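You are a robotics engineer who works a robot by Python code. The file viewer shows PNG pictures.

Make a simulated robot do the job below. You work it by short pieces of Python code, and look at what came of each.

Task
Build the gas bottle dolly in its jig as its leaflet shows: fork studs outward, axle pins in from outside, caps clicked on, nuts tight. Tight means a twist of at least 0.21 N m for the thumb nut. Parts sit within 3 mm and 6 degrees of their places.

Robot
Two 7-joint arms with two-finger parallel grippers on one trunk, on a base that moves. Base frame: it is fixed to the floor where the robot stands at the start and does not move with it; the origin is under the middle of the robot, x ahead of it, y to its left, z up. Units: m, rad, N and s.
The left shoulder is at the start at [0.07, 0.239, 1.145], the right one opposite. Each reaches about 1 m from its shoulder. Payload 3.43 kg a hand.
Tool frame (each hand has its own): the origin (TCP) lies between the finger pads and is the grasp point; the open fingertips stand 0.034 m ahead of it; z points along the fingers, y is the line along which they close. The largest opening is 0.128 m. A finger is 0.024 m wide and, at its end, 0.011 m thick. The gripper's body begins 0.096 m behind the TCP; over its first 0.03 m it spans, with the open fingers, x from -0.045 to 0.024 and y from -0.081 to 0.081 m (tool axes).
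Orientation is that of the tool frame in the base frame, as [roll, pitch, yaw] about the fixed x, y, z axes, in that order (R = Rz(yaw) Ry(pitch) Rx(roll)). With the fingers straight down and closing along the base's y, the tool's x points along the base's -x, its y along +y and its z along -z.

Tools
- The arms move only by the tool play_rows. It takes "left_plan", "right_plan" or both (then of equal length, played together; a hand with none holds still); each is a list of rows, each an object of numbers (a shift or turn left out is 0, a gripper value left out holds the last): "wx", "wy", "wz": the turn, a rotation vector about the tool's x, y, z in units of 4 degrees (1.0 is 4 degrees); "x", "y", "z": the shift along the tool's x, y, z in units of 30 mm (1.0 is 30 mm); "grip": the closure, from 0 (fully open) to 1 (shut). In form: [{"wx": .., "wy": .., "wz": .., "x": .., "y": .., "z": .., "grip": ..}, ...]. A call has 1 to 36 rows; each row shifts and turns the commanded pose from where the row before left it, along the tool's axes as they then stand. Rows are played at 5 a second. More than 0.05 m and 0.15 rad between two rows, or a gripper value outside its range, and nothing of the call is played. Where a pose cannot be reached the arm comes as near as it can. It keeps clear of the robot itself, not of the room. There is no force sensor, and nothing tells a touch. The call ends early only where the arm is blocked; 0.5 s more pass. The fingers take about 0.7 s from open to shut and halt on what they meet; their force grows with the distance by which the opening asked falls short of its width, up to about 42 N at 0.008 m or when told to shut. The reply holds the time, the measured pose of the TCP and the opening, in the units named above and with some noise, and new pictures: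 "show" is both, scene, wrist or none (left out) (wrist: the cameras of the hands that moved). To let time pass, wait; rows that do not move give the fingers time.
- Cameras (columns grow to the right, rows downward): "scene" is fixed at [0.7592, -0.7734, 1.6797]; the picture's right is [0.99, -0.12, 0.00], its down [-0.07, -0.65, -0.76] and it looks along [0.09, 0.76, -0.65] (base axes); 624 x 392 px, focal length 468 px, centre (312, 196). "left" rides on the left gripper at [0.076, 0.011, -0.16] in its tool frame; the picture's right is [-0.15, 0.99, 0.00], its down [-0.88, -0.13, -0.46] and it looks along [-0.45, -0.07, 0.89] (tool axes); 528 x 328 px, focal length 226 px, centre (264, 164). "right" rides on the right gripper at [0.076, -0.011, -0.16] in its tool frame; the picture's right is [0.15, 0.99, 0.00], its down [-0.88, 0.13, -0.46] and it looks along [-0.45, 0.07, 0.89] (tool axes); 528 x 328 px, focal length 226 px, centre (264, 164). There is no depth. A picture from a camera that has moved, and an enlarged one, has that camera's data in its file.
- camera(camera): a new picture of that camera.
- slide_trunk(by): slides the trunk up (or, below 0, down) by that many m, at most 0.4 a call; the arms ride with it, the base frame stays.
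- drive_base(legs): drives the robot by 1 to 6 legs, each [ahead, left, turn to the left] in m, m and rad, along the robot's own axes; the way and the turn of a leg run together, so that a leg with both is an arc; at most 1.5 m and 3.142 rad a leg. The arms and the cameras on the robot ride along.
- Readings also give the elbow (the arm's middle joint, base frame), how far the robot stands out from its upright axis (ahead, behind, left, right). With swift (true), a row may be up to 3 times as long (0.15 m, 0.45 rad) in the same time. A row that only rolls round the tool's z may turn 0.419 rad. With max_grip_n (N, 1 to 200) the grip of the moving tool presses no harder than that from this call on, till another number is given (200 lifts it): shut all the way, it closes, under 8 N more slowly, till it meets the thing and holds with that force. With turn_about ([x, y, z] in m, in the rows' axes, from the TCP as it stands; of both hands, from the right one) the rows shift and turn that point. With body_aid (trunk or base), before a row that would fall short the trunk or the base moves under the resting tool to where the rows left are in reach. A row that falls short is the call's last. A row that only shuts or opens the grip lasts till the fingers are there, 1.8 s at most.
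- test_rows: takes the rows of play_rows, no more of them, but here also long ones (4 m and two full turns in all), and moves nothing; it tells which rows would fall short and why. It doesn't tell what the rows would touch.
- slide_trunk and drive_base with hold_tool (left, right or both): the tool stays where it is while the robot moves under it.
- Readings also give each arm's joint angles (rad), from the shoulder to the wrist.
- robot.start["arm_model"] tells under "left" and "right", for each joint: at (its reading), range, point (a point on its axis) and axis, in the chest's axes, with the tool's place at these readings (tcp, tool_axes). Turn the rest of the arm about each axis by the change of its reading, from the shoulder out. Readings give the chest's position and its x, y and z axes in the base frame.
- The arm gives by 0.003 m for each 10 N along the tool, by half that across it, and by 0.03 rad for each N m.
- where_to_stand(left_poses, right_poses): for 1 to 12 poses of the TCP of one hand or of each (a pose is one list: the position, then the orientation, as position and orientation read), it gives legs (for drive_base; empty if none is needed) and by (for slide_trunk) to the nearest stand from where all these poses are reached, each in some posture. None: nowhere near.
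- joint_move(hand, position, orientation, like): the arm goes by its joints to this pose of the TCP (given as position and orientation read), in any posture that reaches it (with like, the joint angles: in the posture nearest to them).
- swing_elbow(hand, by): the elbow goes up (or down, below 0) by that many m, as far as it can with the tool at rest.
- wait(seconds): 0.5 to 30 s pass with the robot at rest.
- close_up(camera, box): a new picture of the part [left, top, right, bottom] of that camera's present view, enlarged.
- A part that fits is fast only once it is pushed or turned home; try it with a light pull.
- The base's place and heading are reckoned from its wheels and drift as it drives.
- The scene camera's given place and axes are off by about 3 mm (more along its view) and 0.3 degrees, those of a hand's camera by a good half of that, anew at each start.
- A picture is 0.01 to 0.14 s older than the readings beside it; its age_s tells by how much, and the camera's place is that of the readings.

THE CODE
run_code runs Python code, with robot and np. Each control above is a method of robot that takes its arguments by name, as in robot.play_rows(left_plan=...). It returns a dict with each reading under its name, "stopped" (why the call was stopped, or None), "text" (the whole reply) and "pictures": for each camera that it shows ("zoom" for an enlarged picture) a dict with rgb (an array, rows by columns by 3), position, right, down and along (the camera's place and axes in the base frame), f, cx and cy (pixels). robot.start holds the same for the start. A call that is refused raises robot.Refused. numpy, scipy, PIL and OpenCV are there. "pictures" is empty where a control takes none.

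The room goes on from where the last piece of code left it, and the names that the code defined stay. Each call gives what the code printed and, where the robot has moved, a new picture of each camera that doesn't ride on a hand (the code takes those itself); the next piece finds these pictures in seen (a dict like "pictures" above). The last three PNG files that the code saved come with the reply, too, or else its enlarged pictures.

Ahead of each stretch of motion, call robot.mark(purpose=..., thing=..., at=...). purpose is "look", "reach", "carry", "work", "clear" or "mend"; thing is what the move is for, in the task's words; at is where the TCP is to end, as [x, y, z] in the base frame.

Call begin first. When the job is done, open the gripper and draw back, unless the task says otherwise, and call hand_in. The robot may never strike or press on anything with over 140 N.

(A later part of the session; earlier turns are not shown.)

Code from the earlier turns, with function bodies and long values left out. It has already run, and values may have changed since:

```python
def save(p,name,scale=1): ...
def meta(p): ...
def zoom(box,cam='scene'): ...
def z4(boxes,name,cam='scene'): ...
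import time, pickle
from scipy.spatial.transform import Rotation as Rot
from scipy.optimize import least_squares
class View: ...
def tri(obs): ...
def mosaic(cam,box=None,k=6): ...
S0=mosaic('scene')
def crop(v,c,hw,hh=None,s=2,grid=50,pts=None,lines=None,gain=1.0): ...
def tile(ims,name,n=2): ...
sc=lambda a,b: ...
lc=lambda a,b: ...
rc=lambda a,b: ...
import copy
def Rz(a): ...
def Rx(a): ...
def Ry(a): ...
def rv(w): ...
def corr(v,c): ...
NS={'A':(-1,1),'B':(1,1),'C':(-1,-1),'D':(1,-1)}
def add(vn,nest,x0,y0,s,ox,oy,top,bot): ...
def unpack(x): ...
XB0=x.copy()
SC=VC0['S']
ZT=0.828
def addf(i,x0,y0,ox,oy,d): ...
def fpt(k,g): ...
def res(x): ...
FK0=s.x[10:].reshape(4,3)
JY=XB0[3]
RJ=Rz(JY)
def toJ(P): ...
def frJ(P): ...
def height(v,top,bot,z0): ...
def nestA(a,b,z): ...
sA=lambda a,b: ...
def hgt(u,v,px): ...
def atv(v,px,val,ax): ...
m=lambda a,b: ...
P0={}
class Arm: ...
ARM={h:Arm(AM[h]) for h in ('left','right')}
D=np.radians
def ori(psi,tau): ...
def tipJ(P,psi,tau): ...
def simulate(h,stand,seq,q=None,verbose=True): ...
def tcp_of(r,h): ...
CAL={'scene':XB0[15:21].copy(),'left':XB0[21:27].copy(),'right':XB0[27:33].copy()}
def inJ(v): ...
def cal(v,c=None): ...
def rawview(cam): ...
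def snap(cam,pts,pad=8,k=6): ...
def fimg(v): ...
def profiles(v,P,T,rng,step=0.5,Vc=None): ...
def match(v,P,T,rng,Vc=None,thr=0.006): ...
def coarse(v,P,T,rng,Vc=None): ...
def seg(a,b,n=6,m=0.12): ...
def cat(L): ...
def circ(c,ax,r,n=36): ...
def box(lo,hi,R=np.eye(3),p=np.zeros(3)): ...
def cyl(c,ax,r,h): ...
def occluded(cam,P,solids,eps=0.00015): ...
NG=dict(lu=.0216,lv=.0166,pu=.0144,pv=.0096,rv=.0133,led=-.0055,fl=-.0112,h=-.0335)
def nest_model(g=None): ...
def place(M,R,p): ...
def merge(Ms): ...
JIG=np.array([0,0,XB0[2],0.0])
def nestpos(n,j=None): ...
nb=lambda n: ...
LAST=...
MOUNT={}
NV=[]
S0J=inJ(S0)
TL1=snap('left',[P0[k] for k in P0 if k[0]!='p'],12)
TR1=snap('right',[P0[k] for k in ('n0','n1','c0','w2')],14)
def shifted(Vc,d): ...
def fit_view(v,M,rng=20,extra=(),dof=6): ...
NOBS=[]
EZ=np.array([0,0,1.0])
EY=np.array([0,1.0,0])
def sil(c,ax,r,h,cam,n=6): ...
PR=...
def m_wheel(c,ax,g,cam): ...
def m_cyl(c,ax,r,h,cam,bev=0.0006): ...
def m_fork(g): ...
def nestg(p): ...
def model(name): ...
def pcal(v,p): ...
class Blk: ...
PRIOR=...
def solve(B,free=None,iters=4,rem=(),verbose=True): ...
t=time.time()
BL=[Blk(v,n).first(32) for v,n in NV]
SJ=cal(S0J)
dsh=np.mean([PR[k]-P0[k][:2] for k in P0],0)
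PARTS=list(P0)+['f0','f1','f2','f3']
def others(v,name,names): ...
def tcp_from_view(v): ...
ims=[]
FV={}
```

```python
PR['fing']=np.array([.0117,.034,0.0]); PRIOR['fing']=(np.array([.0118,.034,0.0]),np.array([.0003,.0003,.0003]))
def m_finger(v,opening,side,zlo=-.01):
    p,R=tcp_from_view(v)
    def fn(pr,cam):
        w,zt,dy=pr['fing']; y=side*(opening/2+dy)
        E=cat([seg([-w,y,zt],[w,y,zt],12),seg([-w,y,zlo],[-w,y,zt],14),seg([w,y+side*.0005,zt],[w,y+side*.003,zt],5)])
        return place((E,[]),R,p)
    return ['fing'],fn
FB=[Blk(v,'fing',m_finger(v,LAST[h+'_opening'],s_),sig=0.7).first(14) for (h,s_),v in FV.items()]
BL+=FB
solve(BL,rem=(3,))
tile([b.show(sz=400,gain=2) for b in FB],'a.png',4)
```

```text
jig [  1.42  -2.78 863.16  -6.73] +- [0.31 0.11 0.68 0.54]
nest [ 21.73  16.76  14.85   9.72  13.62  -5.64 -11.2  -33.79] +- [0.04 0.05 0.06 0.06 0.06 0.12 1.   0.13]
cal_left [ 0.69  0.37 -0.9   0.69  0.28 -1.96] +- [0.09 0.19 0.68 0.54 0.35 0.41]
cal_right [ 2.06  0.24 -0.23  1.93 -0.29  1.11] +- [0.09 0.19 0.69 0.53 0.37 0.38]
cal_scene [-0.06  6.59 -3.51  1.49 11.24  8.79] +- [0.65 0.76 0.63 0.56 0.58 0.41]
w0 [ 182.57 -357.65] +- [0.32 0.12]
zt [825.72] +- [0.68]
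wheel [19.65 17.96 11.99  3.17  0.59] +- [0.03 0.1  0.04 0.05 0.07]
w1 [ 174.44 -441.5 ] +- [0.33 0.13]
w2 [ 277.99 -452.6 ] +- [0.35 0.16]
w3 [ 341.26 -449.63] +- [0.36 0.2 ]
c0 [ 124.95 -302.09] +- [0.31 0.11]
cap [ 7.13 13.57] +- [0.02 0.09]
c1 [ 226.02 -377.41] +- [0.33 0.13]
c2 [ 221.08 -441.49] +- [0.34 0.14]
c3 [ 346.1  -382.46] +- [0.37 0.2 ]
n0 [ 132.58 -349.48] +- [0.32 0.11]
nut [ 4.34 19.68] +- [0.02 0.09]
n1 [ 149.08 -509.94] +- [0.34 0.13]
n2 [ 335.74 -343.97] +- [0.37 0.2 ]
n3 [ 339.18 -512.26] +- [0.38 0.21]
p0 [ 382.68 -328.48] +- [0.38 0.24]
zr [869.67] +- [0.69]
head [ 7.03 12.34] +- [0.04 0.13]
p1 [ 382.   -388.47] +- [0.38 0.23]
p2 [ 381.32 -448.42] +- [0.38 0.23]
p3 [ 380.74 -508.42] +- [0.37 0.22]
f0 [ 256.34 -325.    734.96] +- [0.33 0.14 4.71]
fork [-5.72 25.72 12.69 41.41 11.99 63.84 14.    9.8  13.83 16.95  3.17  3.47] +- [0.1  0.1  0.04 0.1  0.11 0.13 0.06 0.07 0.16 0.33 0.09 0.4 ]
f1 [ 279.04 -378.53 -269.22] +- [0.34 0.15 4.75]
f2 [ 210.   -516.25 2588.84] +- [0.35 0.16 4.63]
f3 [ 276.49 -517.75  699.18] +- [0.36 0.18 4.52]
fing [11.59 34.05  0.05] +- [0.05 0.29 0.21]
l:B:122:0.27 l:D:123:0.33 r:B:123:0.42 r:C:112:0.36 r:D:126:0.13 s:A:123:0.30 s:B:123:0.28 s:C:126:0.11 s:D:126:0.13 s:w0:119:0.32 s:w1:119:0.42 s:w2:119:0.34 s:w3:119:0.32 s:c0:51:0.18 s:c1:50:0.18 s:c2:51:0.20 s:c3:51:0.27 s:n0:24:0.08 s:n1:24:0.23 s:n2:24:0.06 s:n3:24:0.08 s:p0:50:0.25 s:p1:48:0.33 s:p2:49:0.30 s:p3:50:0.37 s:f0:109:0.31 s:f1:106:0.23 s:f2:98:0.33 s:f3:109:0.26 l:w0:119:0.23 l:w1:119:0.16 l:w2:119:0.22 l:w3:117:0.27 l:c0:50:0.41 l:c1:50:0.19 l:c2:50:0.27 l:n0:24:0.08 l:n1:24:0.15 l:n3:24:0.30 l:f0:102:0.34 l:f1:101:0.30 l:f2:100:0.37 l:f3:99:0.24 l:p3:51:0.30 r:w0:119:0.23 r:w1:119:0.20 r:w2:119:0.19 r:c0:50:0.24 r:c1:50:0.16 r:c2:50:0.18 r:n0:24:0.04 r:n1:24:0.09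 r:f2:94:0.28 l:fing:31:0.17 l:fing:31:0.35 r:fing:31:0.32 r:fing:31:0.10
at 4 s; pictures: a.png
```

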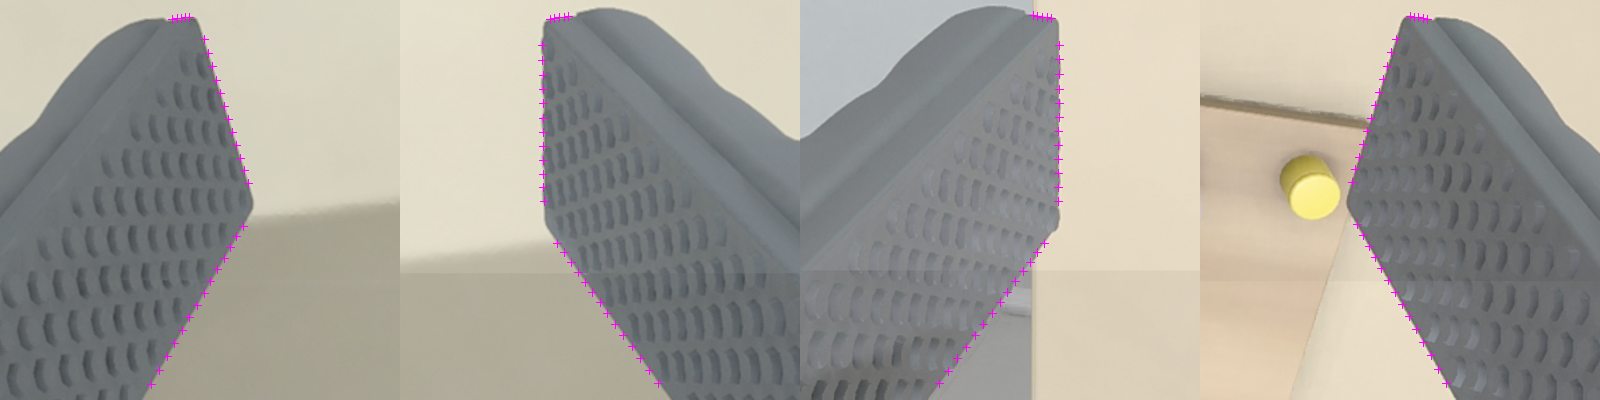

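```python
TIP=0.034
def meas(h,r=None):
    r=r or LAST; p,R=tcp_of(r,h); return toJ(p),RJ.T@R
def chest(r=None):
    r=r or LAST; U,_,Vt=np.linalg.svd(np.array(r['chest axes']).T); return toJ(r['chest position']),RJ.T@U@Vt
def psitau(R,ref=180):
    psi=np.degrees(np.arctan2(R[0,1],-R[1,1])); psi+=360*np.round((ref-psi)/360); return psi,np.degrees(np.arctan2(R[2,0],-R[2,2]))
def logR(R): return Rot.from_matrix(R).as_rotvec()
CMD={h:meas(h) for h in ARM}; OPEN={h:0.128 for h in ARM}; PSI={h:180. for h in ARM}; HELD={h:None for h in ARM}
# waypoint: tip point, psi, tau, roll residual (rotvec in the tool frame), opening, speed
def WP(tip,psi=None,tau=None,op=None,sp=1.0,R=None,ref=None,bl=0.04):
    w=np.zeros(3)
    if R is not None:
        psi,tau=psitau(R,ref if ref is not None else psi); w=logR(ori(psi,tau).T@R)
    return dict(x=np.r_[tip,psi,tau,w],op=op,sp=sp,bl=bl)
def pose_of(x): R=ori(x[3],x[4])@rv(x[5:8]); return x[:3]-R[:,2]*TIP,R
def cur(h): p,R=CMD[h]; return WP(p+R[:,2]*TIP,R=R,ref=PSI[h],op=OPEN[h])
def dense(h,wps):
    W=[cur(h)]+list(wps); W[0]['sp']=W[1]['sp']; X=[];op=OPEN[h]
    for w in W: op=op if w['op'] is None else w['op']; X.append(np.r_[w['x'],op])
    ln=lambda a,b:max(np.linalg.norm(a[:3]-b[:3]),D(np.hypot(*(a[3:5]-b[3:5])))*.3,np.linalg.norm(a[5:8]-b[5:8])*.3,abs(a[8]-b[8])*.3,1e-6)
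    out=[X[0]];sp=[W[1]['sp']];a=X[0]
    for i in range(1,len(X)):
        if i<len(X)-1:
            b=X[i]+(X[i-1]-X[i])*min(.5,W[i]['bl']/ln(X[i-1],X[i])); c=X[i]+(X[i+1]-X[i])*min(.5,W[i]['bl']/ln(X[i+1],X[i]))
        else: b=c=X[i]
        for f in np.linspace(0,1,41)[1:]: out.append(a+(b-a)*f);sp.append(W[i]['sp'])
        if i<len(X)-1:
            for f in np.linspace(0,1,21)[1:]: out.append((1-f)**2*b+2*f*(1-f)*X[i]+f*f*c);sp.append(W[i]['sp']*(1-f)+W[i+1]['sp']*f)
        a=c
    out=np.array(out);sp=np.array(sp);ps=[pose_of(x) for x in out]
    ds=np.array([max(np.linalg.norm(a[0]-b[0])/.044,np.linalg.norm(logR(a[1].T@b[1]))/.135,abs(o1-o2)/.03,1e-7) for a,b,o1,o2 in zip(ps[:-1],ps[1:],out[:-1,8],out[1:,8])])
    vm=sp.copy();vm[0]=vm[-1]=0.0;acc=0.33
    for i in range(len(ds)): vm[i+1]=min(vm[i+1],np.sqrt(vm[i]**2+2*acc*ds[i]))
    for i in range(len(ds)-1,-1,-1): vm[i]=min(vm[i],np.sqrt(vm[i+1]**2+2*acc*ds[i]))
    return out,np.r_[0,np.cumsum(ds/np.maximum((vm[1:]+vm[:-1])/2,1e-4))]
def plan(delay=None,stretch=True,**paths):
    delay=delay or {}; dn={h:dense(h,w) for h,w in paths.items()}; N=int(np.ceil(max(t[-1]+delay.get(h,0) for h,(x,t) in dn.items()))); N=max(N,1); out={}
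    for h,(x,t) in dn.items():
        d=delay.get(h,0); tt=(np.arange(1,N+1)-d)*(t[-1]/(N-d) if stretch else 1)
        out[h]=np.array([np.interp(tt,t,x[:,k]) for k in range(9)]).T
    return out
def rows_of(h,X):
    p,R=CMD[h];rows=[]
    for x in X:
        p2,R2=pose_of(x);t=R.T@(p2-p)/.03;w=logR(R.T@R2)/D(4)
        rows.append(dict(x=float(t[0]),y=float(t[1]),z=float(t[2]),wx=float(w[0]),wy=float(w[1]),wz=float(w[2]),grip=float(np.clip(1-x[8]/.128,0,1))));p,R=p2,R2
    return rows
def sdf(P,s_):
    t,c,R,hh=s_;q=np.abs((P-c)@R)
    d=q-hh if t=='b' else np.c_[np.hypot(q[:,0],q[:,1])-hh[0],q[:,2]-hh[2]]
    return np.linalg.norm(np.maximum(d,0),axis=1)+np.minimum(d.max(1),0)
def bpts(lo,hi,st):
    g=[np.linspace(a,b,max(2,int(np.ceil(abs(b-a)/st))+1)) for a,b in zip(lo,hi)];P=np.stack(np.meshgrid(*g,indexing='ij'),-1).reshape(-1,3)
    return P[(np.isclose(P,lo)|np.isclose(P,hi)).any(1)]
_th=np.linspace(0,2*np.pi,16,endpoint=False)
GB=np.vstack([bpts([-.045,-.081,-.15],[.024,.081,-.096],.012),np.vstack([np.c_[.05*np.cos(_th),.05*np.sin(_th),0*_th+z] for z in np.arange(-.15,-.29,-.02)]),bpts([.05,-.03,-.205],[.112,.03,-.152],.015)])
GF=np.vstack([bpts([-.012,0,.005],[.012,.011,.034],.004),bpts([-.012,0,-.096],[.012,.019,.005],.008)])
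def hand_pts(p,R,op): F=GF+[0,op/2,0]; return np.vstack([F,F*[1,-1,1],GB])@R.T+p
def hand_solids(p,R,op):
    S=[box([-.045,-.081,-.15],[.024,.081,-.096],R,p)]
    for k in(-1,1): S+=[box([-.012,k*op/2,.005],[.012,k*(op/2+.011),.034],R,p),box([-.012,k*op/2,-.096],[.012,k*(op/2+.019),.005],R,p)]
    return S
ONTRAY=set(PARTS); EXTRA={}
def world():
    zt=PR['zt'][0];zb=zt-.006;j=PR['jig']
    W={'table':[box([-.172,-.62,.78],[.51,.70,zb])],'tray':[box([.106,-.548,zb],[.405,-.286,zt])],'rack':[box([.366,-.538,zt],[.398,-.298,PR['zr'][0]])],
       'shelf':[box([.298,-.63,1.092],[.52,.70,1.122]),box([.305,-.62,1.12],[.52,.70,1.5])],'plate':[box([-.123,-.133,zb],[.123,.133,j[2]-.0338],Rz(j[3]),np.r_[j[:2],0])],'deck':[box([-.122,.222,zb],[.164,.508,zb+.03])]}
    for n in NS: W[n]=model(n)[1](PR,None)[1]
    for k in ONTRAY: W[k]=model(k)[1](PR,np.array([0,0,2.]))[1]
    W.update(EXTRA); return {k:v for k,v in W.items() if v}
def arm_pts(h,q,ch):
    pc,Rc=ch;_,_,P,_=ARM[h].fk(q);P=P@Rc.T+pc;f=np.linspace(0,1,9)[:,None]
    return np.vstack([P[1]+(P[3]-P[1])*f,P[3]+(P[5]-P[3])*f])
def check(PL,skip=(),top=5,q0=None):
    W={k:v for k,v in world().items() if k not in skip};ch=chest();N=len(next(iter(PL.values())));hp={};ap={}
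    for h in ARM:
        q=np.array(LAST[h+'_joint angles']) if q0 is None else q0[h];X=PL.get(h);best={};mg=(9,);em=0;hp[h]=[];ap[h]=[]
        if X is None:
            hp[h]=[hand_pts(*CMD[h],max(OPEN[h],.01))]*N;ap[h]=[arm_pts(h,q,ch)]*N;continue
        for i,x in enumerate(X):
            p,R=pose_of(x);q,e,er=ARM[h].ik(ch[1].T@(p-ch[0]),ch[1].T@R,q,iters=10);em=max(em,e+.3*er)
            m=np.minimum(q-ARM[h].lo,ARM[h].hi-q);m[[5]]+=0.0
            if i>2 or N<4: mg=min(mg,(round(float(m.min()),2),int(m.argmin())+1,i))
            op=max(x[8],HELD[h]['w']) if HELD[h] else x[8]
            P=hand_pts(p,R,op);A=arm_pts(h,q,ch);hp[h].append(P);ap[h].append(A)
            if HELD[h]: P=np.vstack([P,HELD[h]['pts']@R.T+p])
            for k,S in W.items():
                d=min(min(sdf(P,s_).min(),sdf(A,s_).min()-.06) for s_ in S)
                if d<best.get(k,(9,))[0]: best[k]=(d,i)
        print(h,'rows',N,'ikerr %.4f'%em,'margin',mg,'q',np.round(q,2),'|',' '.join('%s:%.1f@%d'%(k,d*1000,i) for k,(d,i) in sorted(best.items(),key=lambda t:t[1][0])[:top]))
    from scipy.spatial.distance import cdist
    dd=[min(cdist(hp['left'][i][::3],hp['right'][i][::3]).min(),cdist(hp['left'][i][::3],ap['right'][i]).min()-.06,cdist(ap['left'][i],hp['right'][i][::3]).min()-.06,cdist(ap['left'][i],ap['right'][i]).min()-.12) for i in range(N)]
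    print('  between arms %.0f mm @%d'%(min(dd)*1000,np.argmin(dd)))
def test(PL): print('  test:',robot.test_rows(**{h+'_plan':rows_of(h,X)[:36] for h,X in PL.items()})['text'])
LOG=[]
def state(h):
    p,R=meas(h);pc,Rc=CMD[h]
    print(h,'tip',np.round((p+R[:,2]*TIP)*1000,1),'psi/tau',np.round(psitau(R,PSI[h]),1),'off mm',np.round((p+R[:,2]*TIP-pc-Rc[:,2]*TIP)*1000,2),'off mrad',np.round(logR(R@Rc.T)*1000,1),'open',LAST[h+'_opening'],'q',LAST[h+'_joint angles'])
def run(PL,quiet=False,**kw):
    global LAST
    N=len(next(iter(PL.values())))
    for a in range(0,N,36):
        r=robot.play_rows(**{h+'_plan':rows_of(h,X[a:a+36]) for h,X in PL.items()},**kw);LAST=r
        for h,X in PL.items():
            x=X[min(a+36,N)-1];CMD[h]=pose_of(x);PSI[h]=x[3];OPEN[h]=x[8];LOG.append((r['clock'],h,CMD[h],meas(h),r[h+'_joint angles']))
        if r['stopped']:
            print('STOPPED',r['stopped']);print(r['text']);raise RuntimeError('stopped')
    if not quiet:
        print('clock',r['clock'],'chest z',r['chest position'][2])
        for h in PL: state(h)
def mark(purpose,thing,wp):
    p,_=pose_of(wp['x']); robot.mark(purpose=purpose,thing=thing,at=[round(float(v),4) for v in frJ(p)])
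def hdir(psi): return np.array([np.cos(D(psi)),np.sin(D(psi)),0])
def grasp(k,psi,tau=None):
    """tip point for a part on the tray; the camera side is psi"""
    zt=PR['zt'][0];b=hdir(psi);c=np.r_[PR[k][:2],0]
    if k[0]=='w': return c+b*.0008+EZ*(zt+.0089)
    s_,c_=np.sin(D(abs(tau))),np.cos(D(abs(tau)))
    if k[0]=='c': return c+b*(.0015-.012*c_)+EZ*(zt+.002+.012*s_)
    if k[0]=='p': return c+b*(.0015-.012*c_)+EZ*(PR['zr'][0]+.002+.012*s_)
    if k[0]=='f': return c+hdir(np.degrees(PR[k][2]))*.007+EZ*(zt+.022+.012*s_*.5)
def static(h,k,psi,tau,op,gone=(),tip=None):
    x=np.r_[grasp(k,psi,tau) if tip is None else tip,psi,tau,0,0,0,op];p,R=pose_of(x);W=world();P=hand_pts(p,R,op);ch=chest()
    q=np.array([1.5,.5,-1.7,1.6,-2,1.3,-1.5-D(psi-180)*1.0]) if h=='right' else np.array([1.5,.1,-1.7,1.4,1,-1.1,1.2+D(psi-160)])
    q,e,er=ARM[h].ik(ch[1].T@(p-ch[0]),ch[1].T@R,np.clip(q,ARM[h].lo,ARM[h].hi),iters=60);A=arm_pts(h,q,ch)
    d={n:min(min(sdf(P,s_).min(),sdf(A,s_).min()-.06) for s_ in S) for n,S in W.items() if n!=k and n not in gone and n not in('tray','table')}
    m=np.minimum(q-ARM[h].lo,ARM[h].hi-q)
    print(h[0],k,round(psi),tau,'err%.3f m%.2f j%d'%(e+.3*er,m.min(),m.argmin()+1),np.round(q,2),' '.join('%s:%.0f'%(n,v*1000) for n,v in sorted(d.items(),key=lambda t:t[1])[:4]))
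fy=lambda k:np.degrees(PR[k][2])
for psi in(120,150,180): static('right','w1',psi,-35,.054)
static('right','f2',fy('f2'),0,.042,['w1']);static('right','f2',fy('f2'),-10,.042,['w1'])
g=['w1','f2']
for psi in(150,165,180): static('right','p3',psi,-45,.028,g)
for psi in(150,170,190): static('left','c0',psi,-45,.028,g)
for psi in(150,170,190): static('left','w0',psi,-35,.054,g)
for psi in(150,165,180): static('right','w2',psi,-35,.054,g)
for psi in(150,165,180): static('right','w3',psi,-35,.054,g+['w2'])
g+=['w0','w2','w3','c0']
for tau in(20,30): static('right','f3',fy('f3'),tau,.042,g); static('right','f3',fy('f3')+180,-tau,.042,g)
for tau in(20,30): static('left','f0',fy('f0'),tau,.042,g); static('left','f0',fy('f0')+180,-tau,.042,g); static('left','f1',fy('f1')+180,-tau,.042,g+['f0']);static('right','f1',fy('f1')+180,-tau,.042,g)
g+=['f0','f1','f3']
for psi in(150,170): static('left','p0',psi,-45,.028,g);static('left','p1',psi,-45,.028,g);static('left','c1',psi,-45,.028,g);static('right','c3',psi,-45,.028,g)
```

```text
r w1 120 -35 err0.000 m0.27 j6 [ 1.61  0.36 -1.88  1.71 -1.98  1.74 -0.72] c2:8 w0:23 c1:27 n1:27
r w1 150 -35 err0.000 m0.39 j6 [ 1.54  0.54 -1.79  1.97 -2.24  1.62 -1.13] w0:15 n1:20 c2:25 c1:37
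r w1 180 -35 err0.000 m0.43 j4 [ 1.53  0.74 -1.79  2.08 -2.34  1.29 -1.63] n1:10 f2:25 w0:26 n0:34
r f2 148 0 err0.000 m0.48 j6 [ 1.54  0.65 -1.59  1.43 -1.59  1.53 -1.81] n1:22 c2:33 shelf:34 f3:36
r f2 148 -10 err0.000 m0.51 j6 [ 1.54  0.68 -1.61  1.6  -1.77  1.5  -1.66] n1:22 c2:33 f3:37 w2:42
r p3 150 -45 err0.000 m0.53 j5 [ 1.56  0.44 -1.76  1.31 -2.33  1.3  -1.56] rack:2 p2:17 shelf:19 n3:32
r p3 165 -45 err0.000 m0.52 j5 [ 1.54  0.56 -1.73  1.41 -2.35  1.13 -1.77] rack:2 p2:22 shelf:34 n3:35
r p3 180 -45 err0.000 m0.59 j5 [ 1.53  0.65 -1.71  1.44 -2.27  0.92 -2.05] rack:2 p2:28 shelf:38 n3:38
l c0 150 -45 err0.000 m0.42 j4 [ 1.53  0.37 -1.88  2.09  0.55 -1.15  1.52] n0:5 w0:43 C:67 plate:71
l c0 170 -45 err0.000 m0.47 j4 [ 1.54  0.21 -1.89  2.05  0.61 -1.46  1.85] n0:6 w0:35 c1:95 f0:100
l c0 190 -45 err0.000 m0.33 j6 [ 1.56  0.06 -1.89  1.92  0.77 -1.68  2.13] n0:8 w0:31 c1:91 f0:93
l w0 150 -35 err0.000 m0.62 j2 [ 1.53  0.22 -1.76  1.75  0.91 -1.11  1.22] n0:10 f0:28 c1:38 c0:43
l w0 170 -35 err0.000 m0.50 j2 [ 1.53  0.1  -1.77  1.71  0.88 -1.33  1.58] n0:22 c1:33 c0:34 f0:40
l w0 190 -35 err0.000 m0.38 j2 [ 1.54 -0.02 -1.78  1.58  0.94 -1.52  1.86] n0:10 c1:24 c0:24 c2:46
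r w2 150 -35 err0.000 m0.56 j6 [ 1.55  0.48 -1.78  1.61 -2.22  1.44 -1.37] f1:5 f3:15 w3:25 c2:25
r w2 165 -35 err0.000 m0.61 j5 [ 1.54  0.57 -1.77  1.7  -2.25  1.3  -1.6 ] f3:8 f1:13 w3:32 c2:34
r w2 180 -35 err0.000 m0.63 j5 [ 1.53  0.66 -1.76  1.73 -2.23  1.13 -1.87] f3:6 f1:17 c2:30 c1:34
r w3 150 -35 err0.000 m0.67 j6 [ 1.55  0.38 -1.79  1.34 -2.17  1.33 -1.52] rack:-2 n3:12 c3:15 f1:17
r w3 165 -35 err0.000 m0.67 j5 [ 1.54  0.48 -1.77  1.44 -2.19  1.2  -1.74] rack:6 f3:9 f1:9 n3:9
r w3 180 -35 err0.000 m0.72 j5 [ 1.53  0.56 -1.75  1.48 -2.14  1.04 -2.02] f1:7 f3:8 n3:10 rack:16
r f3 40 20 err0.000 m0.85 j6 [ 1.51  0.72 -1.59  1.37 -1.58  1.16 -0.06] shelf:-12 n3:21 rack:55 c2:56
r f3 220 -20 err0.059 m0.00 j7 [ 1.52  0.72 -1.6   1.37 -1.57  1.15 -3.  ] n3:21 shelf:27 rack:55 c2:56
r f3 40 30 err0.000 m0.94 j3 [ 1.5   0.82 -1.62  1.49 -1.59  0.94 -0.04] shelf:4 n3:23 rack:56 c2:56
r f3 220 -30 err0.054 m0.00 j7 [ 1.52  0.82 -1.66  1.49 -1.58  0.92 -3.  ] n3:23 rack:56 c2:56 shelf:60
l f0 42 20 err0.000 m0.26 j2 [ 1.56 -0.14 -1.69  0.92  1.29 -1.55 -1.32] shelf:-4 f1:7 n2:32 c1:46
l f0 222 -20 err0.000 m0.26 j2 [ 1.56 -0.14 -1.69  0.92  1.29 -1.55  1.82] f1:7 n2:32 shelf:45 c1:46
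l f1 165 -20 err0.000 m0.33 j2 [ 1.54 -0.08 -1.64  0.99  1.32 -1.26  0.85] n2:19 c1:41 shelf:41 c3:44
r f1 165 -20 err0.000 m0.61 j6 [ 1.54  0.39 -1.64  1.39 -1.92  1.39 -1.82] f0:11 n2:19 c1:41 shelf:41
l f0 42 30 err0.000 m0.23 j2 [ 1.55 -0.18 -1.74  0.98  1.15 -1.6  -1.22] f1:7 shelf:22 n2:33 c1:44
l f0 222 -30 err0.000 m0.23 j2 [ 1.55 -0.18 -1.74  0.98  1.15 -1.6   1.92] f1:7 n2:33 c1:44 shelf:63
l f1 165 -30 err0.000 m0.41 j2 [ 1.53  0.01 -1.69  1.22  1.12 -1.17  1.08] n2:21 c1:39 c3:45 c2:47
r f1 165 -30 err0.000 m0.63 j6 [ 1.54  0.41 -1.69  1.55 -2.12  1.37 -1.65] f0:6 n2:21 c1:39 c3:45
l p0 150 -45 err0.000 m0.56 j2 [ 1.52  0.15 -1.7   1.13  1.11 -0.75  0.69] rack:2 shelf:18 p1:25 n2:32
l p1 150 -45 err0.000 m0.42 j2 [ 1.51  0.02 -1.7   0.99  1.12 -0.76  0.69] rack:2 p0:17 shelf:18 p2:25
l c1 150 -45 err0.000 m0.58 j2 [ 1.53  0.18 -1.84  1.66  0.71 -0.96  1.33] c2:29 n0:43 n2:72 c3:89
r c3 150 -45 err0.000 m0.55 j5 [ 1.55  0.23 -1.88  1.31 -2.31  1.37 -1.33] rack:-6 n2:-2 p1:26 p0:27
l p0 170 -45 err0.000 m0.45 j2 [ 1.53  0.05 -1.73  1.11  0.89 -0.98  1.17] rack:2 p1:27 shelf:35 n2:38
l p1 170 -45 err0.000 m0.30 j2 [ 1.53 -0.1  -1.74  0.94  0.92 -0.97  1.15] rack:2 p0:24 p2:27 shelf:35
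l c1 170 -45 err0.000 m0.45 j2 [ 1.54  0.05 -1.85  1.6   0.7  -1.25  1.65] c2:32 n0:45 n2:76 n1:93
r c3 170 -45 err0.000 m0.46 j5 [ 1.54  0.39 -1.85  1.48 -2.41  1.16 -1.57] n2:-3 rack:0 p1:30 p0:35
at 4 s; pictures: none, as the robot has not moved
```

```python
G=grasp('w1',150); zt_=ori(150,-35)[:,2]
w=[WP(G-zt_*.10+[0,0,.02],150,-35,.054,bl=.06),WP(G-zt_*.04,150,-35,.054,sp=.7)]
PL=plan(right=w); check(PL); test(PL)
mark('reach','wheel',WP(G,150,-35)); run(PL)
def mountcheck(h):
    v=rawview(h);p,R=meas(h);print(h,'mount',np.round(R.T@(v.pos-p)*1000,2),np.round(logR(MOUNT[h][1].T@R.T@v.R)*1000,2))
mountcheck('right');mountcheck('right');mountcheck('left');state('left')
save(robot.camera(camera='right')['pictures']['right'],'a.png',2)
```

```text
right rows 11 ikerr 0.0000 margin (0.15, 6, 3) q [ 1.55  0.54 -1.71  2.04 -2.2   1.72 -1.12] | w0:25.8@10 w1:28.7@10 tray:34.8@10 n1:40.4@10 n0:40.5@10
  between arms 227 mm @7
  test: every row is in reach
clock 8.0 chest z 1.1422
right tip [ 153.  -429.5  866.4] psi/tau [150.  -34.9] off mm [-0.85  0.12 -0.97] off mrad [-0.2  2.3 -0.3] open 0.0542 q [1.611, 0.534, -1.773, 2.056, -2.168, 1.684, -1.079]
right mount [  75.92  -10.93 -159.97] [-0.99  2.15  0.59]
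right mount [  75.92  -10.93 -159.97] [-0.99  2.15  0.59]
left mount [  75.07   11.89 -160.04] [-0.01 -0.34 -0.14]
left tip [ 147.2   -9.2 1131.2] psi/tau [179.8   0.1] off mm [ 0.05  0.41 -0.1 ] off mrad [0. 0. 0.] open 0.1279 q [1.854, 0.616, -1.304, 1.456, 1.768, -2.016, 0.916]
at 8 s; pictures: scene, a.png
```

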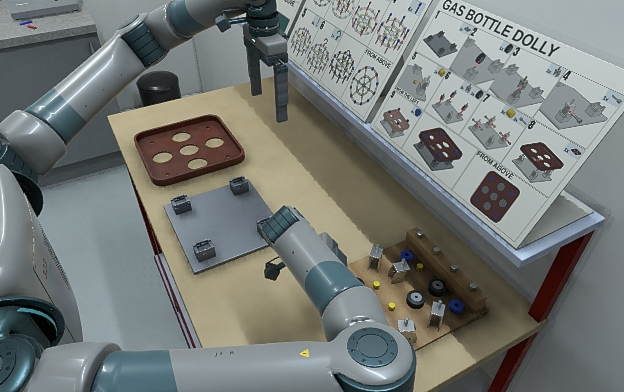

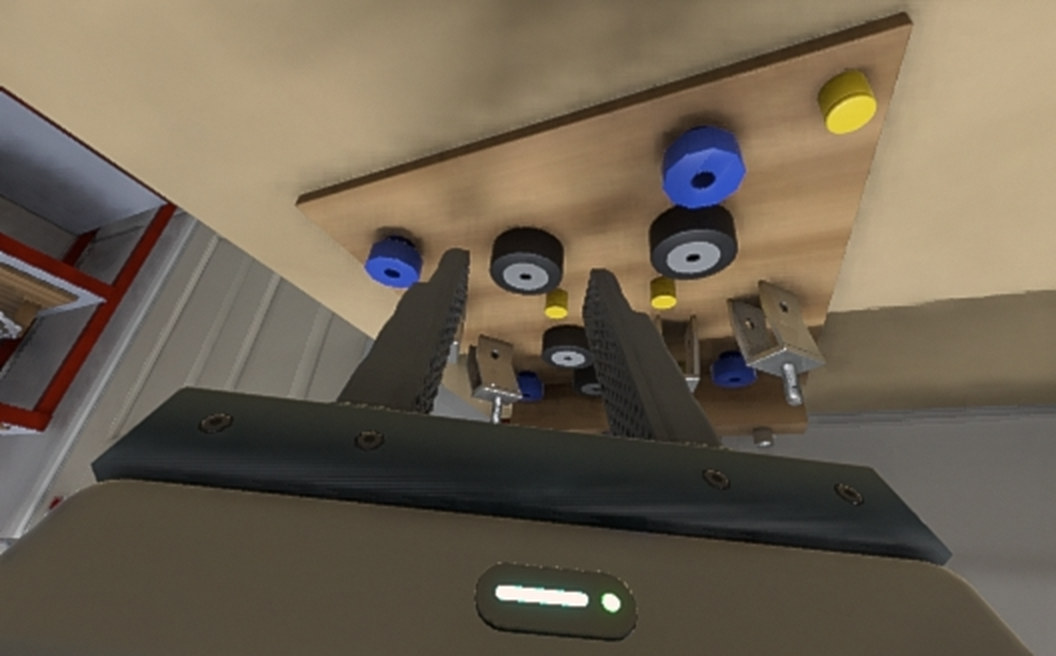

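```python
def around(k,m=.024):
    c=np.r_[PR[k][:2],PR['zr'][0] if k[0]=='p' else PR['zt'][0]];hh={'f':.064,'w':.018,'c':.014,'n':.02,'p':.013}[k[0]];m={'f':.022,'w':.02,'c':.008,'n':.015,'p':.008}[k[0]]
    return [c+[a*m,b*m,z] for a in(-1,1) for b in(-1,1) for z in(0,hh)]
def hsol(h):
    p,R=tcp_from_view(rawview(h)); return hand_solids(p,R,LAST[h+'_opening'])
def partblks(h,ks,rng=14):
    out=[];hs=hsol('left')+hsol('right')
    for k in ks:
        v=snap(h,around(k),2); out.append(Blk(v,k,extra=others(v,k,ONTRAY)+hs).first(rng))
    return out
def fingblks(h,zlo=-.01):
    p,R=tcp_from_view(rawview(h));g=LAST[h+'_opening']/2;out=[]
    for s_ in(-1,1):
        v=snap(h,np.array([[-.012,s_*g,zlo],[-.012,s_*g,.034],[.012,s_*g,.034]])@R.T+p,3); out.append(Blk(v,'fing',m_finger(v,2*g,s_,zlo),sig=.7).first(10))
    return out
B1=partblks('right',['w1','w0','n0','n1','c0','f0','w2']); F1=fingblks('right')
print([(b.name,np.round(b.x[:3],3).tolist()) for b in B1+F1])
p,R=meas('right');pv,Rv=tcp_from_view(B1[0].v);print((pv-p)*1000,logR(Rv@R.T)*1000)
for b in B1:
    v=copy.copy(b.v);v.pos=p+R@MOUNT['right'][0];v.R=R@MOUNT['right'][1];c=np.mean(around(b.name),0);print(b.name,cal(v).proj(c)-cal(b.v).proj(c))
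tile([b.show(sz=300,gain=1.5) for b in B1+F1],'a.png',5)
```

```text
[('w1', [10.379, 7.574, -0.002]), ('w0', [10.64, 9.101, -0.005]), ('n0', [12.945, 12.034, 0.02]), ('n1', [10.939, 7.053, 0.003]), ('c0', [14.47, 15.349, 0.002]), ('f0', [8.761, 7.474, 0.001]), ('w2', [7.39, 5.206, -0.0]), ('fing', [0.534, -0.757, -0.004]), ('fing', [1.465, -1.705, -0.013])]
[ 0.2539  2.2688 -0.3732] [ 1.0828 -1.3876  1.6955]
w1 [13.1343 -2.6539]
w0 [15.7642 -3.1635]
n0 [18.9878 -5.0613]
n1 [12.4475 -2.6782]
c0 [23.5727 -6.8315]
f0 [14.9009 -1.5773]
w2 [10.5619 -1.1641]
at 8 s; pictures: a.png
```

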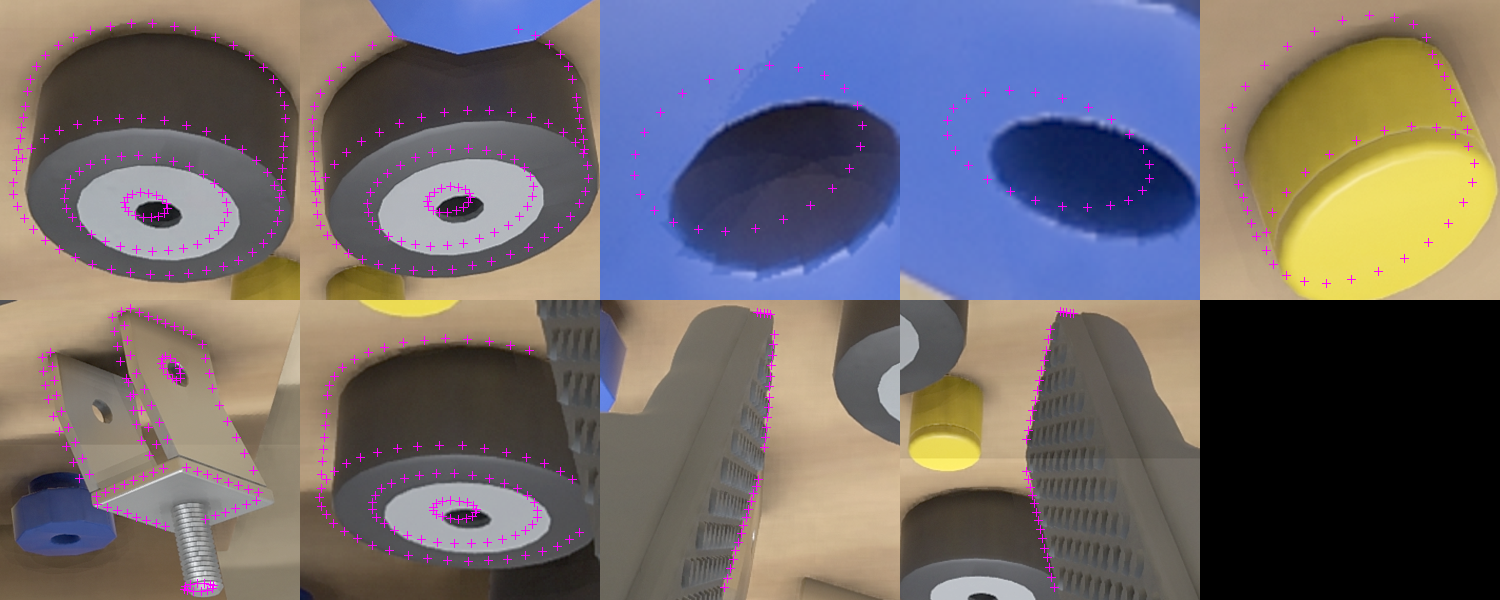

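```python
p,R=meas('right');v=rawview('right');Rm=R.T@v.R;print(Rm,R.T@(v.pos-p))
MOUNT0=copy.deepcopy(MOUNT)
def nominal(sy,y=.0111):
    pm=np.array([.076,sy*y,-.16]);al=np.array([-.4510,-sy*.0662,.8901]);al/=np.linalg.norm(al);ri=np.cross(EZ,-al*[1,1,0]);ri/=np.linalg.norm(ri);return pm,np.c_[ri,np.cross(al,ri),al]
print(nominal(-1)[1]);print(logR(nominal(-1)[1].T@Rm)*1000,logR(nominal(1)[1].T@MOUNT0['left'][1])*1000)
PRs=copy.deepcopy(PR)
def refing(b,op,side): 
    b.keys,b.fn=m_finger(b.v,op,side);b.keys=b.keys+['cal_'+b.v.cam]
def setmount(M):
    for h in M: MOUNT[h]=M[h]
    for b,((h,s_),v) in zip(FB,FV.items()): refing(b,0.1279 if h=='left' else .1282,s_)
    for b,s_ in zip(F1,(-1,1)): refing(b,.0542,s_)
def cost(B): return sum(np.sum(np.log1p((b.err(PR)/.6)**2))/max(1,len(b.idx)/8) for b in B)
setmount({'left':nominal(1),'right':nominal(-1)})
solve(BL+B1+F1,iters=6,verbose=False);print('H1',cost(BL),cost(B1+F1),[np.round(PR[k]*1000,2) for k in('cal_left','cal_right','jig','zt','w1')]);print([round(np.median(np.abs(b.err(PR))),2) for b in B1+F1]);PR1=copy.deepcopy(PR)
# H2: camera = tool reading + nominal mount
sv=[(b.v,b.v.pos.copy(),b.v.R.copy()) for b in BL+B1+F1 if b.v.cam!='scene'];done=set()
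for b in BL:
    v=b.v
    if v.cam=='scene' or id(v) in done: continue
    done.add(id(v));R=v.R@MOUNT0[v.cam][1].T;p=v.pos-R@MOUNT0[v.cam][0];v.pos=p+R@MOUNT[v.cam][0];v.R=R@MOUNT[v.cam][1]
setmount(MOUNT)
solve(BL+B1+F1,iters=6,verbose=False);print('H2',cost(BL),cost(B1+F1),[np.round(PR[k]*1000,2) for k in('cal_left','cal_right','jig','zt','w1')]);print([round(np.median(np.abs(b.err(PR))),2) for b in B1+F1]);PR2=copy.deepcopy(PR)
for v,a,b_ in sv: v.pos=a;v.R=b_
setmount(MOUNT);PR.update(copy.deepcopy(PR1))
```

```text
[[ 0.1471 -0.8802 -0.4512]
 [ 0.9891  0.1308  0.0672]
 [-0.0001 -0.4562  0.8899]] [ 0.0759 -0.0109 -0.16  ]
[[ 0.1452 -0.8806 -0.451 ]
 [ 0.9894  0.1293  0.0662]
 [-0.     -0.4558  0.8901]]
[-0.4004  0.9728 -1.5947] [ 0.2807 -1.1222  0.7196]
H1 198.4318348870949 51.40426127350644 [array([ 1.32,  1.78, -1.85,  2.85, -0.62, -5.72]), array([-0.76,  0.65, -0.63, -0.44,  3.68, -1.52]), array([  1.07,  -3.73, 864.91,  -2.2 ]), array([827.56]), array([ 175.47, -441.91])]
[np.float64(0.46), np.float64(0.54), np.float64(0.45), np.float64(0.24), np.float64(0.32), np.float64(0.37), np.float64(0.58), np.float64(1.39), np.float64(0.34)]
H2 160.80003386094006 51.4029184822019 [array([ 1.54,  1.57, -2.96,  0.31, -1.06, -2.14]), array([ 0.25,  1.11, -2.13,  0.72, -1.12, -1.24]), array([  0.99,  -3.01, 866.07,  -5.85]), array([828.52]), array([ 174.26, -441.44])]
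[np.float64(0.51), np.float64(0.61), np.float64(0.46), np.float64(0.25), np.float64(0.33), np.float64(0.35), np.float64(0.24), np.float64(1.06), np.float64(0.3)]
at 8 s; pictures: none, as the robot has not moved
```

```python
def nominal(sy):
    pm=np.array([.076,sy*.011,-.16]);al=np.array([-.4511,-sy*.0672,.8899]);al/=np.linalg.norm(al);ri=np.cross(EZ,-al*[1,1,0]);ri/=np.linalg.norm(ri);return pm,np.c_[ri,np.cross(al,ri),al]
setmount({'left':nominal(1),'right':nominal(-1)})
EP={}
def epkey(h):
    k='ep_%s_%.1f'%(h[0],LAST['clock'])
    if k not in EP:
        v=rawview(h);EP[k]=dict(v=v,meas=meas(h),cmd=CMD[h],h=h);newep(k)
    return k
def newep(k):
    # prior: half way between the camera's reported place and the tool reading
    e=EP[k];v=e['v'];p,R=e['meas'];pm,Rm=MOUNT[e['h']];m=np.r_[v.R.T@(p+R@pm-v.pos),logR(v.R.T@R@Rm)]
    e['m']=m;PR[k]=m.copy();PRIOR[k]=(m*.7,np.r_[[.0008]*3,[.002]*3])
def pcal(v,p,rigid=False):
    k=getattr(v,'ep',None)
    if k and not rigid: v=corr(v,p[k])
    return corr(v,p['cal_'+v.cam])
def cal(v,c=None): return pcal(v,PR)
_snap=snap
def snap(cam,pts,pad=8,k=6,ep=True):
    v=_snap(cam,pts,pad,k)
    if cam!='scene' and ep: v.ep=epkey(cam)
    return v
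_init=Blk.__init__
def _init2(s,v,*a,**k):
    _init(s,v,*a,**k)
    if getattr(v,'ep',None): s.keys.append(v.ep)
Blk.__init__=_init2
def fingblks(h,zlo=-.01):
    p,R=tcp_from_view(rawview(h));g=LAST[h+'_opening']/2;out=[]
    for s_ in(-1,1):
        v=snap(h,np.array([[-.012,s_*g,zlo],[-.012,s_*g,.034],[.012,s_*g,.034]])@R.T+p,3,ep=False); out.append(Blk(v,'fing',m_finger(v,2*g,s_,zlo),sig=1.0).first(10))
    return out
for h in ARM:
    k='ep_%s_4.4'%h[0];v=[b.v for b in BL if b.v.cam==h][0];R=v.R@MOUNT0[h][1].T
    EP[k]=dict(v=v,meas=(v.pos-R@MOUNT0[h][0],R),cmd=None,h=h);newep(k)
    for b in BL:
        if b.v.cam==h and b.name!='fing': b.v.ep=k;b.keys.append(k)
k=epkey('right')
for b in B1: b.v.ep=k;b.keys.append(k)
for b in F1: b.sig=1.2
BL+=B1+F1
PRIOR['fing']=(np.array([.0118,.034,0.0]),np.array([.0003,.0002,.0004]))
solve(BL,iters=5,rem=(3,))
def true_tcp(h,k=None):
    k=k or epkey(h); return tcp_from_view(corr(EP[k]['v'],PR[k]))
def epinfo(k):
    e=EP[k];p,R=true_tcp(e['h'],k);t=p+R[:,2]*TIP
    f=lambda a:(np.round((t-a[0]-a[1][:,2]*TIP)*1000,2),np.round(logR(R@a[1].T)*1000,1))
    print(k,'true-reading',*f(e['meas']),'true-cam',*f(tcp_from_view(e['v'])),*(('true-cmd',)+f(e['cmd']) if e['cmd'] else ()))
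for k in EP: epinfo(k)
```

```text
jig [  1.41  -3.27 864.25  -5.38] +- [0.63 0.52 0.6  1.23]
nest [ 21.72  16.76  14.85   9.72  13.63  -5.63 -11.2  -33.77] +- [0.04 0.05 0.06 0.06 0.06 0.11 1.   0.13]
cal_left [ 1.34  1.18 -1.3   1.02  1.25 -2.72] +- [0.32 0.32 0.37 1.54 1.43 0.65]
ep_l_4.4 [-1.03 -0.19 -0.63 -0.2  -0.55 -0.11] +- [0.54 0.6  0.52 1.49 1.4  1.17]
cal_right [-0.18  0.63 -0.56  0.55 -0.44  0.32] +- [0.26 0.27 0.38 1.23 1.22 0.62]
ep_r_4.4 [ 1.38 -0.13 -0.32  0.35  1.04  0.08] +- [0.52 0.54 0.5  1.24 1.13 1.09]
cal_scene [ 0.85  6.24 -4.28  1.8  10.63  7.95] +- [1.08 0.82 0.68 0.55 1.01 0.82]
w0 [ 182.83 -357.96] +- [0.55 0.53]
zt [826.79] +- [0.59]
wheel [19.62 18.09 11.97  3.26  0.62] +- [0.03 0.07 0.03 0.04 0.04]
w1 [ 174.8  -441.79] +- [0.57 0.53]
w2 [ 278.4  -452.79] +- [0.59 0.58]
w3 [ 341.64 -449.74] +- [0.6  0.62]
c0 [ 125.29 -302.45] +- [0.54 0.51]
cap [ 7.13 13.67] +- [0.02 0.06]
c1 [ 226.36 -377.66] +- [0.56 0.55]
c2 [ 221.48 -441.74] +- [0.58 0.55]
c3 [ 346.45 -382.55] +- [0.59 0.63]
n0 [ 132.87 -349.86] +- [0.54 0.52]
nut [ 4.39 19.74] +- [0.01 0.07]
n1 [ 149.55 -510.26] +- [0.6  0.53]
n2 [ 336.06 -344.06] +- [0.58 0.62]
n3 [ 339.64 -512.35] +- [0.63 0.63]
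p0 [ 382.95 -328.55] +- [0.59 0.66]
zr [870.84] +- [0.61]
head [ 7.03 12.35] +- [0.04 0.13]
p1 [ 382.33 -388.54] +- [0.59 0.65]
p2 [ 381.72 -448.49] +- [0.61 0.66]
p3 [ 381.18 -508.48] +- [0.63 0.65]
f0 [ 256.6  -325.24  732.08] +- [0.55 0.56 3.18]
fork [-5.73 25.76 12.71 41.54 12.   63.86 13.96  9.81 13.96 16.95  3.18  3.5 ] +- [0.1  0.09 0.03 0.08 0.1  0.1  0.05 0.05 0.13 0.29 0.08 0.38]
f1 [ 279.35 -378.7  -268.26] +- [0.56 0.58 4.88]
f2 [ 210.46 -516.49 2589.  ] +- [0.61 0.56 4.69]
f3 [ 276.94 -517.95  699.83] +- [0.62 0.59 4.62]
fing [11.61 34.02  0.29] +- [0.04 0.2  0.1 ]
ep_r_8.0 [ 0.13 -0.78 -0.2   0.1   0.51 -0.57] +- [0.51 0.52 0.5  1.24 1.28 0.8 ]
l:B:122:0.21 l:D:123:0.37 r:B:123:0.25 r:C:112:0.38 r:D:126:0.13 s:A:123:0.29 s:B:123:0.26 s:C:126:0.10 s:D:126:0.12 s:w0:119:0.25 s:w1:119:0.35 s:w2:119:0.25 s:w3:119:0.25 s:c0:51:0.23 s:c1:50:0.20 s:c2:51:0.19 s:c3:51:0.23 s:n0:24:0.04 s:n1:24:0.09 s:n2:24:0.12 s:n3:24:0.05 s:p0:50:0.25 s:p1:48:0.28 s:p2:49:0.29 s:p3:50:0.35 s:f0:109:0.23 s:f1:106:0.22 s:f2:98:0.31 s:f3:109:0.26 l:w0:119:0.27 l:w1:119:0.26 l:w2:119:0.30 l:w3:118:0.31 l:c0:50:0.47 l:c1:50:0.18 l:c2:50:0.29 l:n0:24:0.17 l:n1:24:0.30 l:n3:24:0.34 l:f0:101:0.28 l:f1:103:0.26 l:f2:99:0.30 l:f3:99:0.24 l:p3:51:0.30 r:w0:119:0.31 r:w1:119:0.28 r:w2:119:0.23 r:c0:50:0.23 r:c1:50:0.17 r:c2:50:0.21 r:n0:24:0.10 r:n1:24:0.08 r:f2:93:0.24 l:fing:31:0.03 l:fing:31:0.13 r:fing:31:0.21 r:fing:31:0.15 r:w1:118:0.51 r:w0:111:0.67 r:n0:24:0.50 r:n1:24:0.10 r:c0:46:0.33 r:f0:112:0.34 r:w2:103:0.27 r:fing:31:1.48 r:fing:31:0.75
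ep_l_4.4 true-reading [ 0.28 -0.35  0.48] [-1.1  0.6  0.8] true-cam [-0.58 -1.07  0.49] [-0.6 -0.1 -0.2]
ep_r_4.4 true-reading [ 0.48 -0.57 -0.04] [-1.3  1.1 -0.3] true-cam [-0.56  1.53  0.19] [0.9 0.5 0.4]
ep_r_8.0 true-reading [-0.33  0.39 -0.59] [0.  0.  0.6] true-cam [-0.45  0.38 -0.63] [-0.2  0.2  0.7] true-cmd [-1.18  0.52 -1.56] [-0.2  2.3  0.3]
at 8 s; pictures: none, as the robot has not moved
```

```python
OFF={h:(np.zeros(3),np.eye(3)) for h in ARM}
def setoff(h,true=None):
    p,R=true or true_tcp(h);pc,Rc=CMD[h];OFF[h]=(p+R[:,2]*TIP-pc-Rc[:,2]*TIP,R@Rc.T);print(h,'offset',np.round(OFF[h][0]*1000,2),np.round(logR(OFF[h][1])*1000,1))
def aim(h,tip,psi,tau=None,op=None,R=None,**k):
    R=ori(psi,tau) if R is None else R; return WP(np.array(tip)-OFF[h][0],R=OFF[h][1].T@R,ref=psi,op=op,**k)
def grip(h,op,force=None):
    x=cur(h)['x'];kw={} if force is None else dict(max_grip_n=force)
    run({h:np.array([np.r_[x,op]])},**kw)
setoff('right')
G=grasp('w1',150)
PL=plan(right=[aim('right',G,150,-35,.052,sp=.35)]);check(PL)
run(PL)
b=partblks('right',['w1','w0','n0','n1']);solve(b,free=[epkey('right')],rem=(3,));epinfo(epkey('right'));BL+=b
p,R=true_tcp('right');print('tip err',(p+R[:,2]*TIP-G)*1000)
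tile([x.show(sz=300,gain=1.5) for x in b],'a.png',4)
```

```text
right offset [-1.18  0.52 -1.56] [-0.2  2.3  0.3]
right rows 4 ikerr 0.0000 margin (0.38, 6, 3) q [ 1.54  0.55 -1.77  1.97 -2.25  1.63 -1.15] | tray:3.5@3 w1:6.2@3 table:9.5@3 w0:16.4@3 n1:20.6@3
  between arms 237 mm @0
clock 9.2 chest z 1.1422
right tip [ 173.3 -442.3  836.8] psi/tau [149.9 -34.7] off mm [-1.94 -0.39 -0.5 ] off mrad [-1.7  8.8 -2.3] open 0.0521 q [1.571, 0.548, -1.801, 1.988, -2.222, 1.62, -1.124]
ep_r_9.2 [-1.12  0.29 -1.13 -2.08  0.22  0.35] +- [0.19 0.16 0.06 0.83 0.87 0.34]
r:w1:118:0.61 r:w0:109:0.71 r:n0:24:0.54 r:n1:24:0.13
ep_r_9.2 true-reading [-0.18 -0.52  0.08] [-0.3 -2.2  0.3] true-cam [-0.95 -0.64  1.24] [-0.4 -2.1  0.2] true-cmd [-2.12 -0.92 -0.42] [-2.   6.6 -2. ]
tip err [-0.942  -1.4329  1.1395]
at 9 s; pictures: scene, a.png
```

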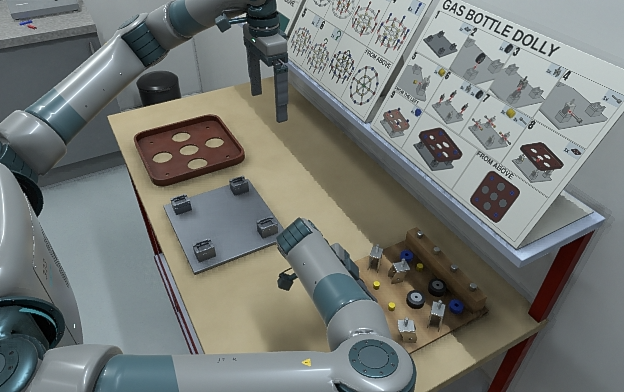

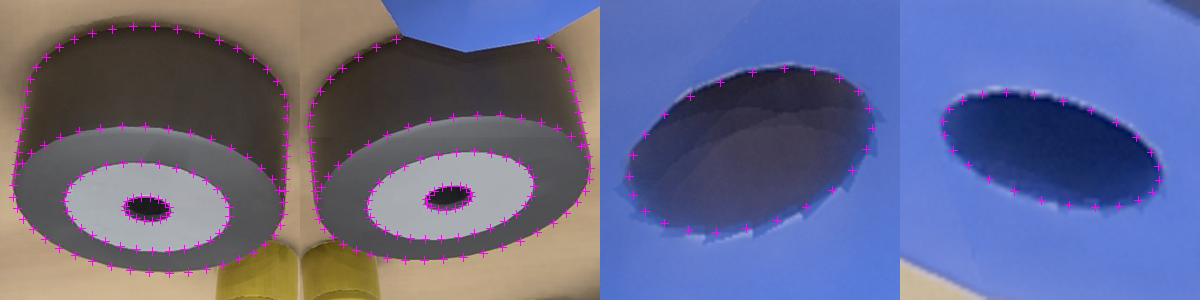

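```python
pic=robot.camera(camera='right')['pictures']['right'];print(pic['age_s']);mountcheck('right')
b=partblks('right',['w1']);print(b[0].x)
LAST=robot.wait(seconds=0.5);print(LAST['clock']);state('right');mountcheck('right')
b=partblks('right',['w1','w0','n0','n1']);solve(b,free=[epkey('right')],rem=(3,));epinfo(epkey('right'))
p,R=true_tcp('right');print('tip err',(p+R[:,2]*TIP-G)*1000)
```

```text
0.018
right mount [  76.17  -10.54 -158.7 ] [-0.06  0.16  0.13]
[0.0918 0.0301 0.0006 0.    ]
9.7
right tip [ 173.3 -442.3  836.6] psi/tau [149.9 -34.7] off mm [-2.04 -0.39 -0.7 ] off mrad [-0.3  8.  -1.1] open 0.0521 q [1.571, 0.548, -1.801, 1.988, -2.224, 1.62, -1.124]
right mount [  76.3   -10.34 -158.68] [-0.22 -0.78 -0.65]
ep_r_9.7 [-1.29  0.45 -1.14 -1.7   0.95  0.31] +- [0.18 0.16 0.06 0.82 0.85 0.34]
r:w1:118:0.62 r:w0:111:0.77 r:n0:24:0.62 r:n1:24:0.12
ep_r_9.7 true-reading [-0.21 -0.52  0.13] [-0.9 -1.6  0.5] true-cam [-0.93 -0.66  1.33] [ 0.  -1.8  0.8] true-cmd [-2.24 -0.91 -0.57] [-1.2  6.4 -0.6]
tip err [-1.063  -1.4229  0.9872]
at 10 s; pictures: scene, 299_zoom.png, 300_zoom.png, 303_zoom.png
```

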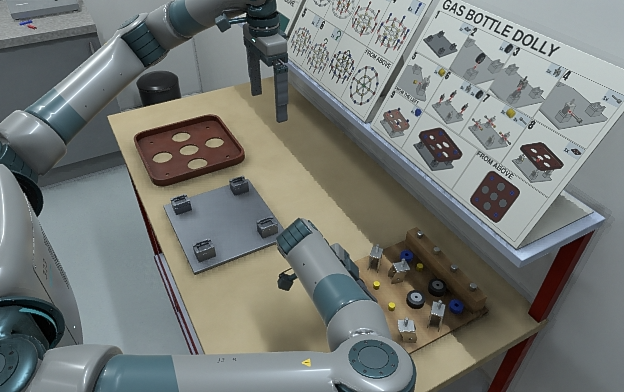

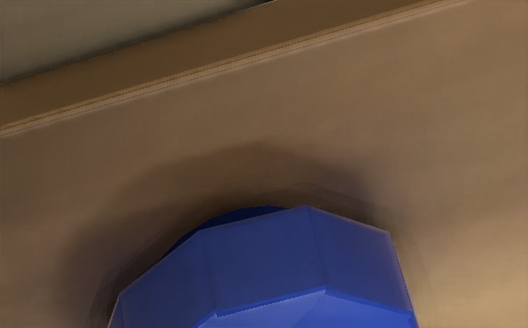

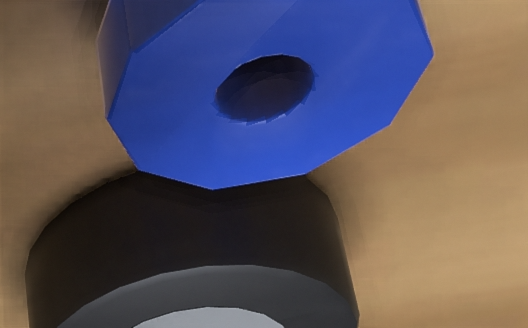

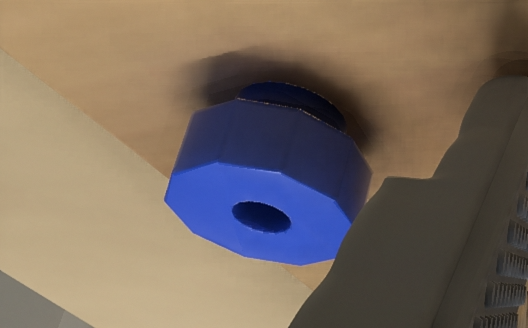

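```python
TRAJ=[]
_run=run
def run(PL,quiet=False,**kw):
    q0={h:np.array(LAST[h+'_joint angles']) for h in PL};c0={h:cur(h)['x'] for h in PL}
    try: _run(PL,quiet,**kw)
    finally:
        for h in PL: TRAJ.append(dict(h=h,X=PL[h],x0=c0[h],q0=q0[h],q1=np.array(LAST[h+'_joint angles']),meas=meas(h),cmd=CMD[h],chest=chest(),clock=LAST['clock']))
mark('reach','wheel',cur('right'))
grip('right',0.0,25)
ONTRAY.discard('w1')
def held_model(kind,key,v):
    """part fixed in the tool frame: PR[key]= position(3), rotation vector(3) on top of HR[key]"""
    p,R=tcp_from_view(v)
    def fn(pr,cam):
        c=p+R@pr[key][:3];Rp=R@rv(pr[key][3:])@HR[key]
        return shape(kind,pr,c,Rp,cam)
    return [key,{'w':'wheel','f':'fork','c':'cap','p':'pin','n':'nut'}[kind]],fn
def shape(kind,pr,c,R,cam):
    if kind=='w': return m_wheel(c,R[:,2],pr['wheel'],cam)
    if kind=='f': return place(m_fork(pr['fork']),R,c)
    if kind=='c': return m_cyl(c,R[:,2],*pr['cap'],cam)
HR={}
def take(h,k,true,c,Rp,w,pts):
    p,R=true;key='h_'+k;t=R.T@(c-p);t[1]=0 if k[0]!='f' else t[1];PR[key]=np.r_[t,0,0,0];HR[key]=R.T@Rp;PRIOR[key]=(PR[key].copy(),np.r_[[.001]*3,[.02]*3])
    HELD[h]=dict(k=k,key=key,w=w,loc=pts);updheld(h);ONTRAY.discard(k)
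def updheld(h):
    H=HELD[h];key=H['key'];H['t']=PR[key][:3].copy();H['R']=rv(PR[key][3:])@HR[key];H['pts']=H['loc']@H['R'].T+H['t']
def cylpts(r,z0,z1,n=24): t=np.linspace(0,2*np.pi,n,endpoint=False);return np.vstack([np.c_[r*np.cos(t),r*np.sin(t),0*t+z] for z in np.linspace(z0,z1,4)])
def heldblk(h,rng=16,extra=()):
    H=HELD[h];p,R=tcp_from_view(rawview(h));v=snap(h,H['pts']@R.T+p,3,ep=False)
    return Blk(v,H['key'],held_model(H['k'][0],H['key'],v),extra=hand_solids(p,R,LAST[h+'_opening']-.001)+list(extra)).first(rng)
take('right','w1',true_tcp('right','ep_r_9.7'),np.r_[PR['w1'],PR['zt'][0]+PR['wheel'][1]/2],np.eye(3),.039,cylpts(.0197,-.009,.009))
print(PR['h_w1']*1000)
hb=heldblk('right');solve([hb],free=['h_w1'],rem=(3,));updheld('right')
tile([hb.show(sz=700,gain=1.5)],'a.png',1)
```

```text
clock 10.7 chest z 1.1422
right tip [ 173.5 -442.1  836.8] psi/tau [150. -35.] off mm [-1.78 -0.17 -0.5 ] off mrad [0.2 2.  0.3] open 0.0389 q [1.569, 0.55, -1.801, 1.991, -2.229, 1.62, -1.121]
[-0.3482  0.     35.2636  0.      0.      0.    ]
h_w1 [ 0.08  0.04 34.98 -2.11 10.23  1.43] +- [ 0.18  0.07  0.42 12.08  3.43 16.56]
r:h_w1:100:0.41
at 11 s; pictures: scene, a.png
```

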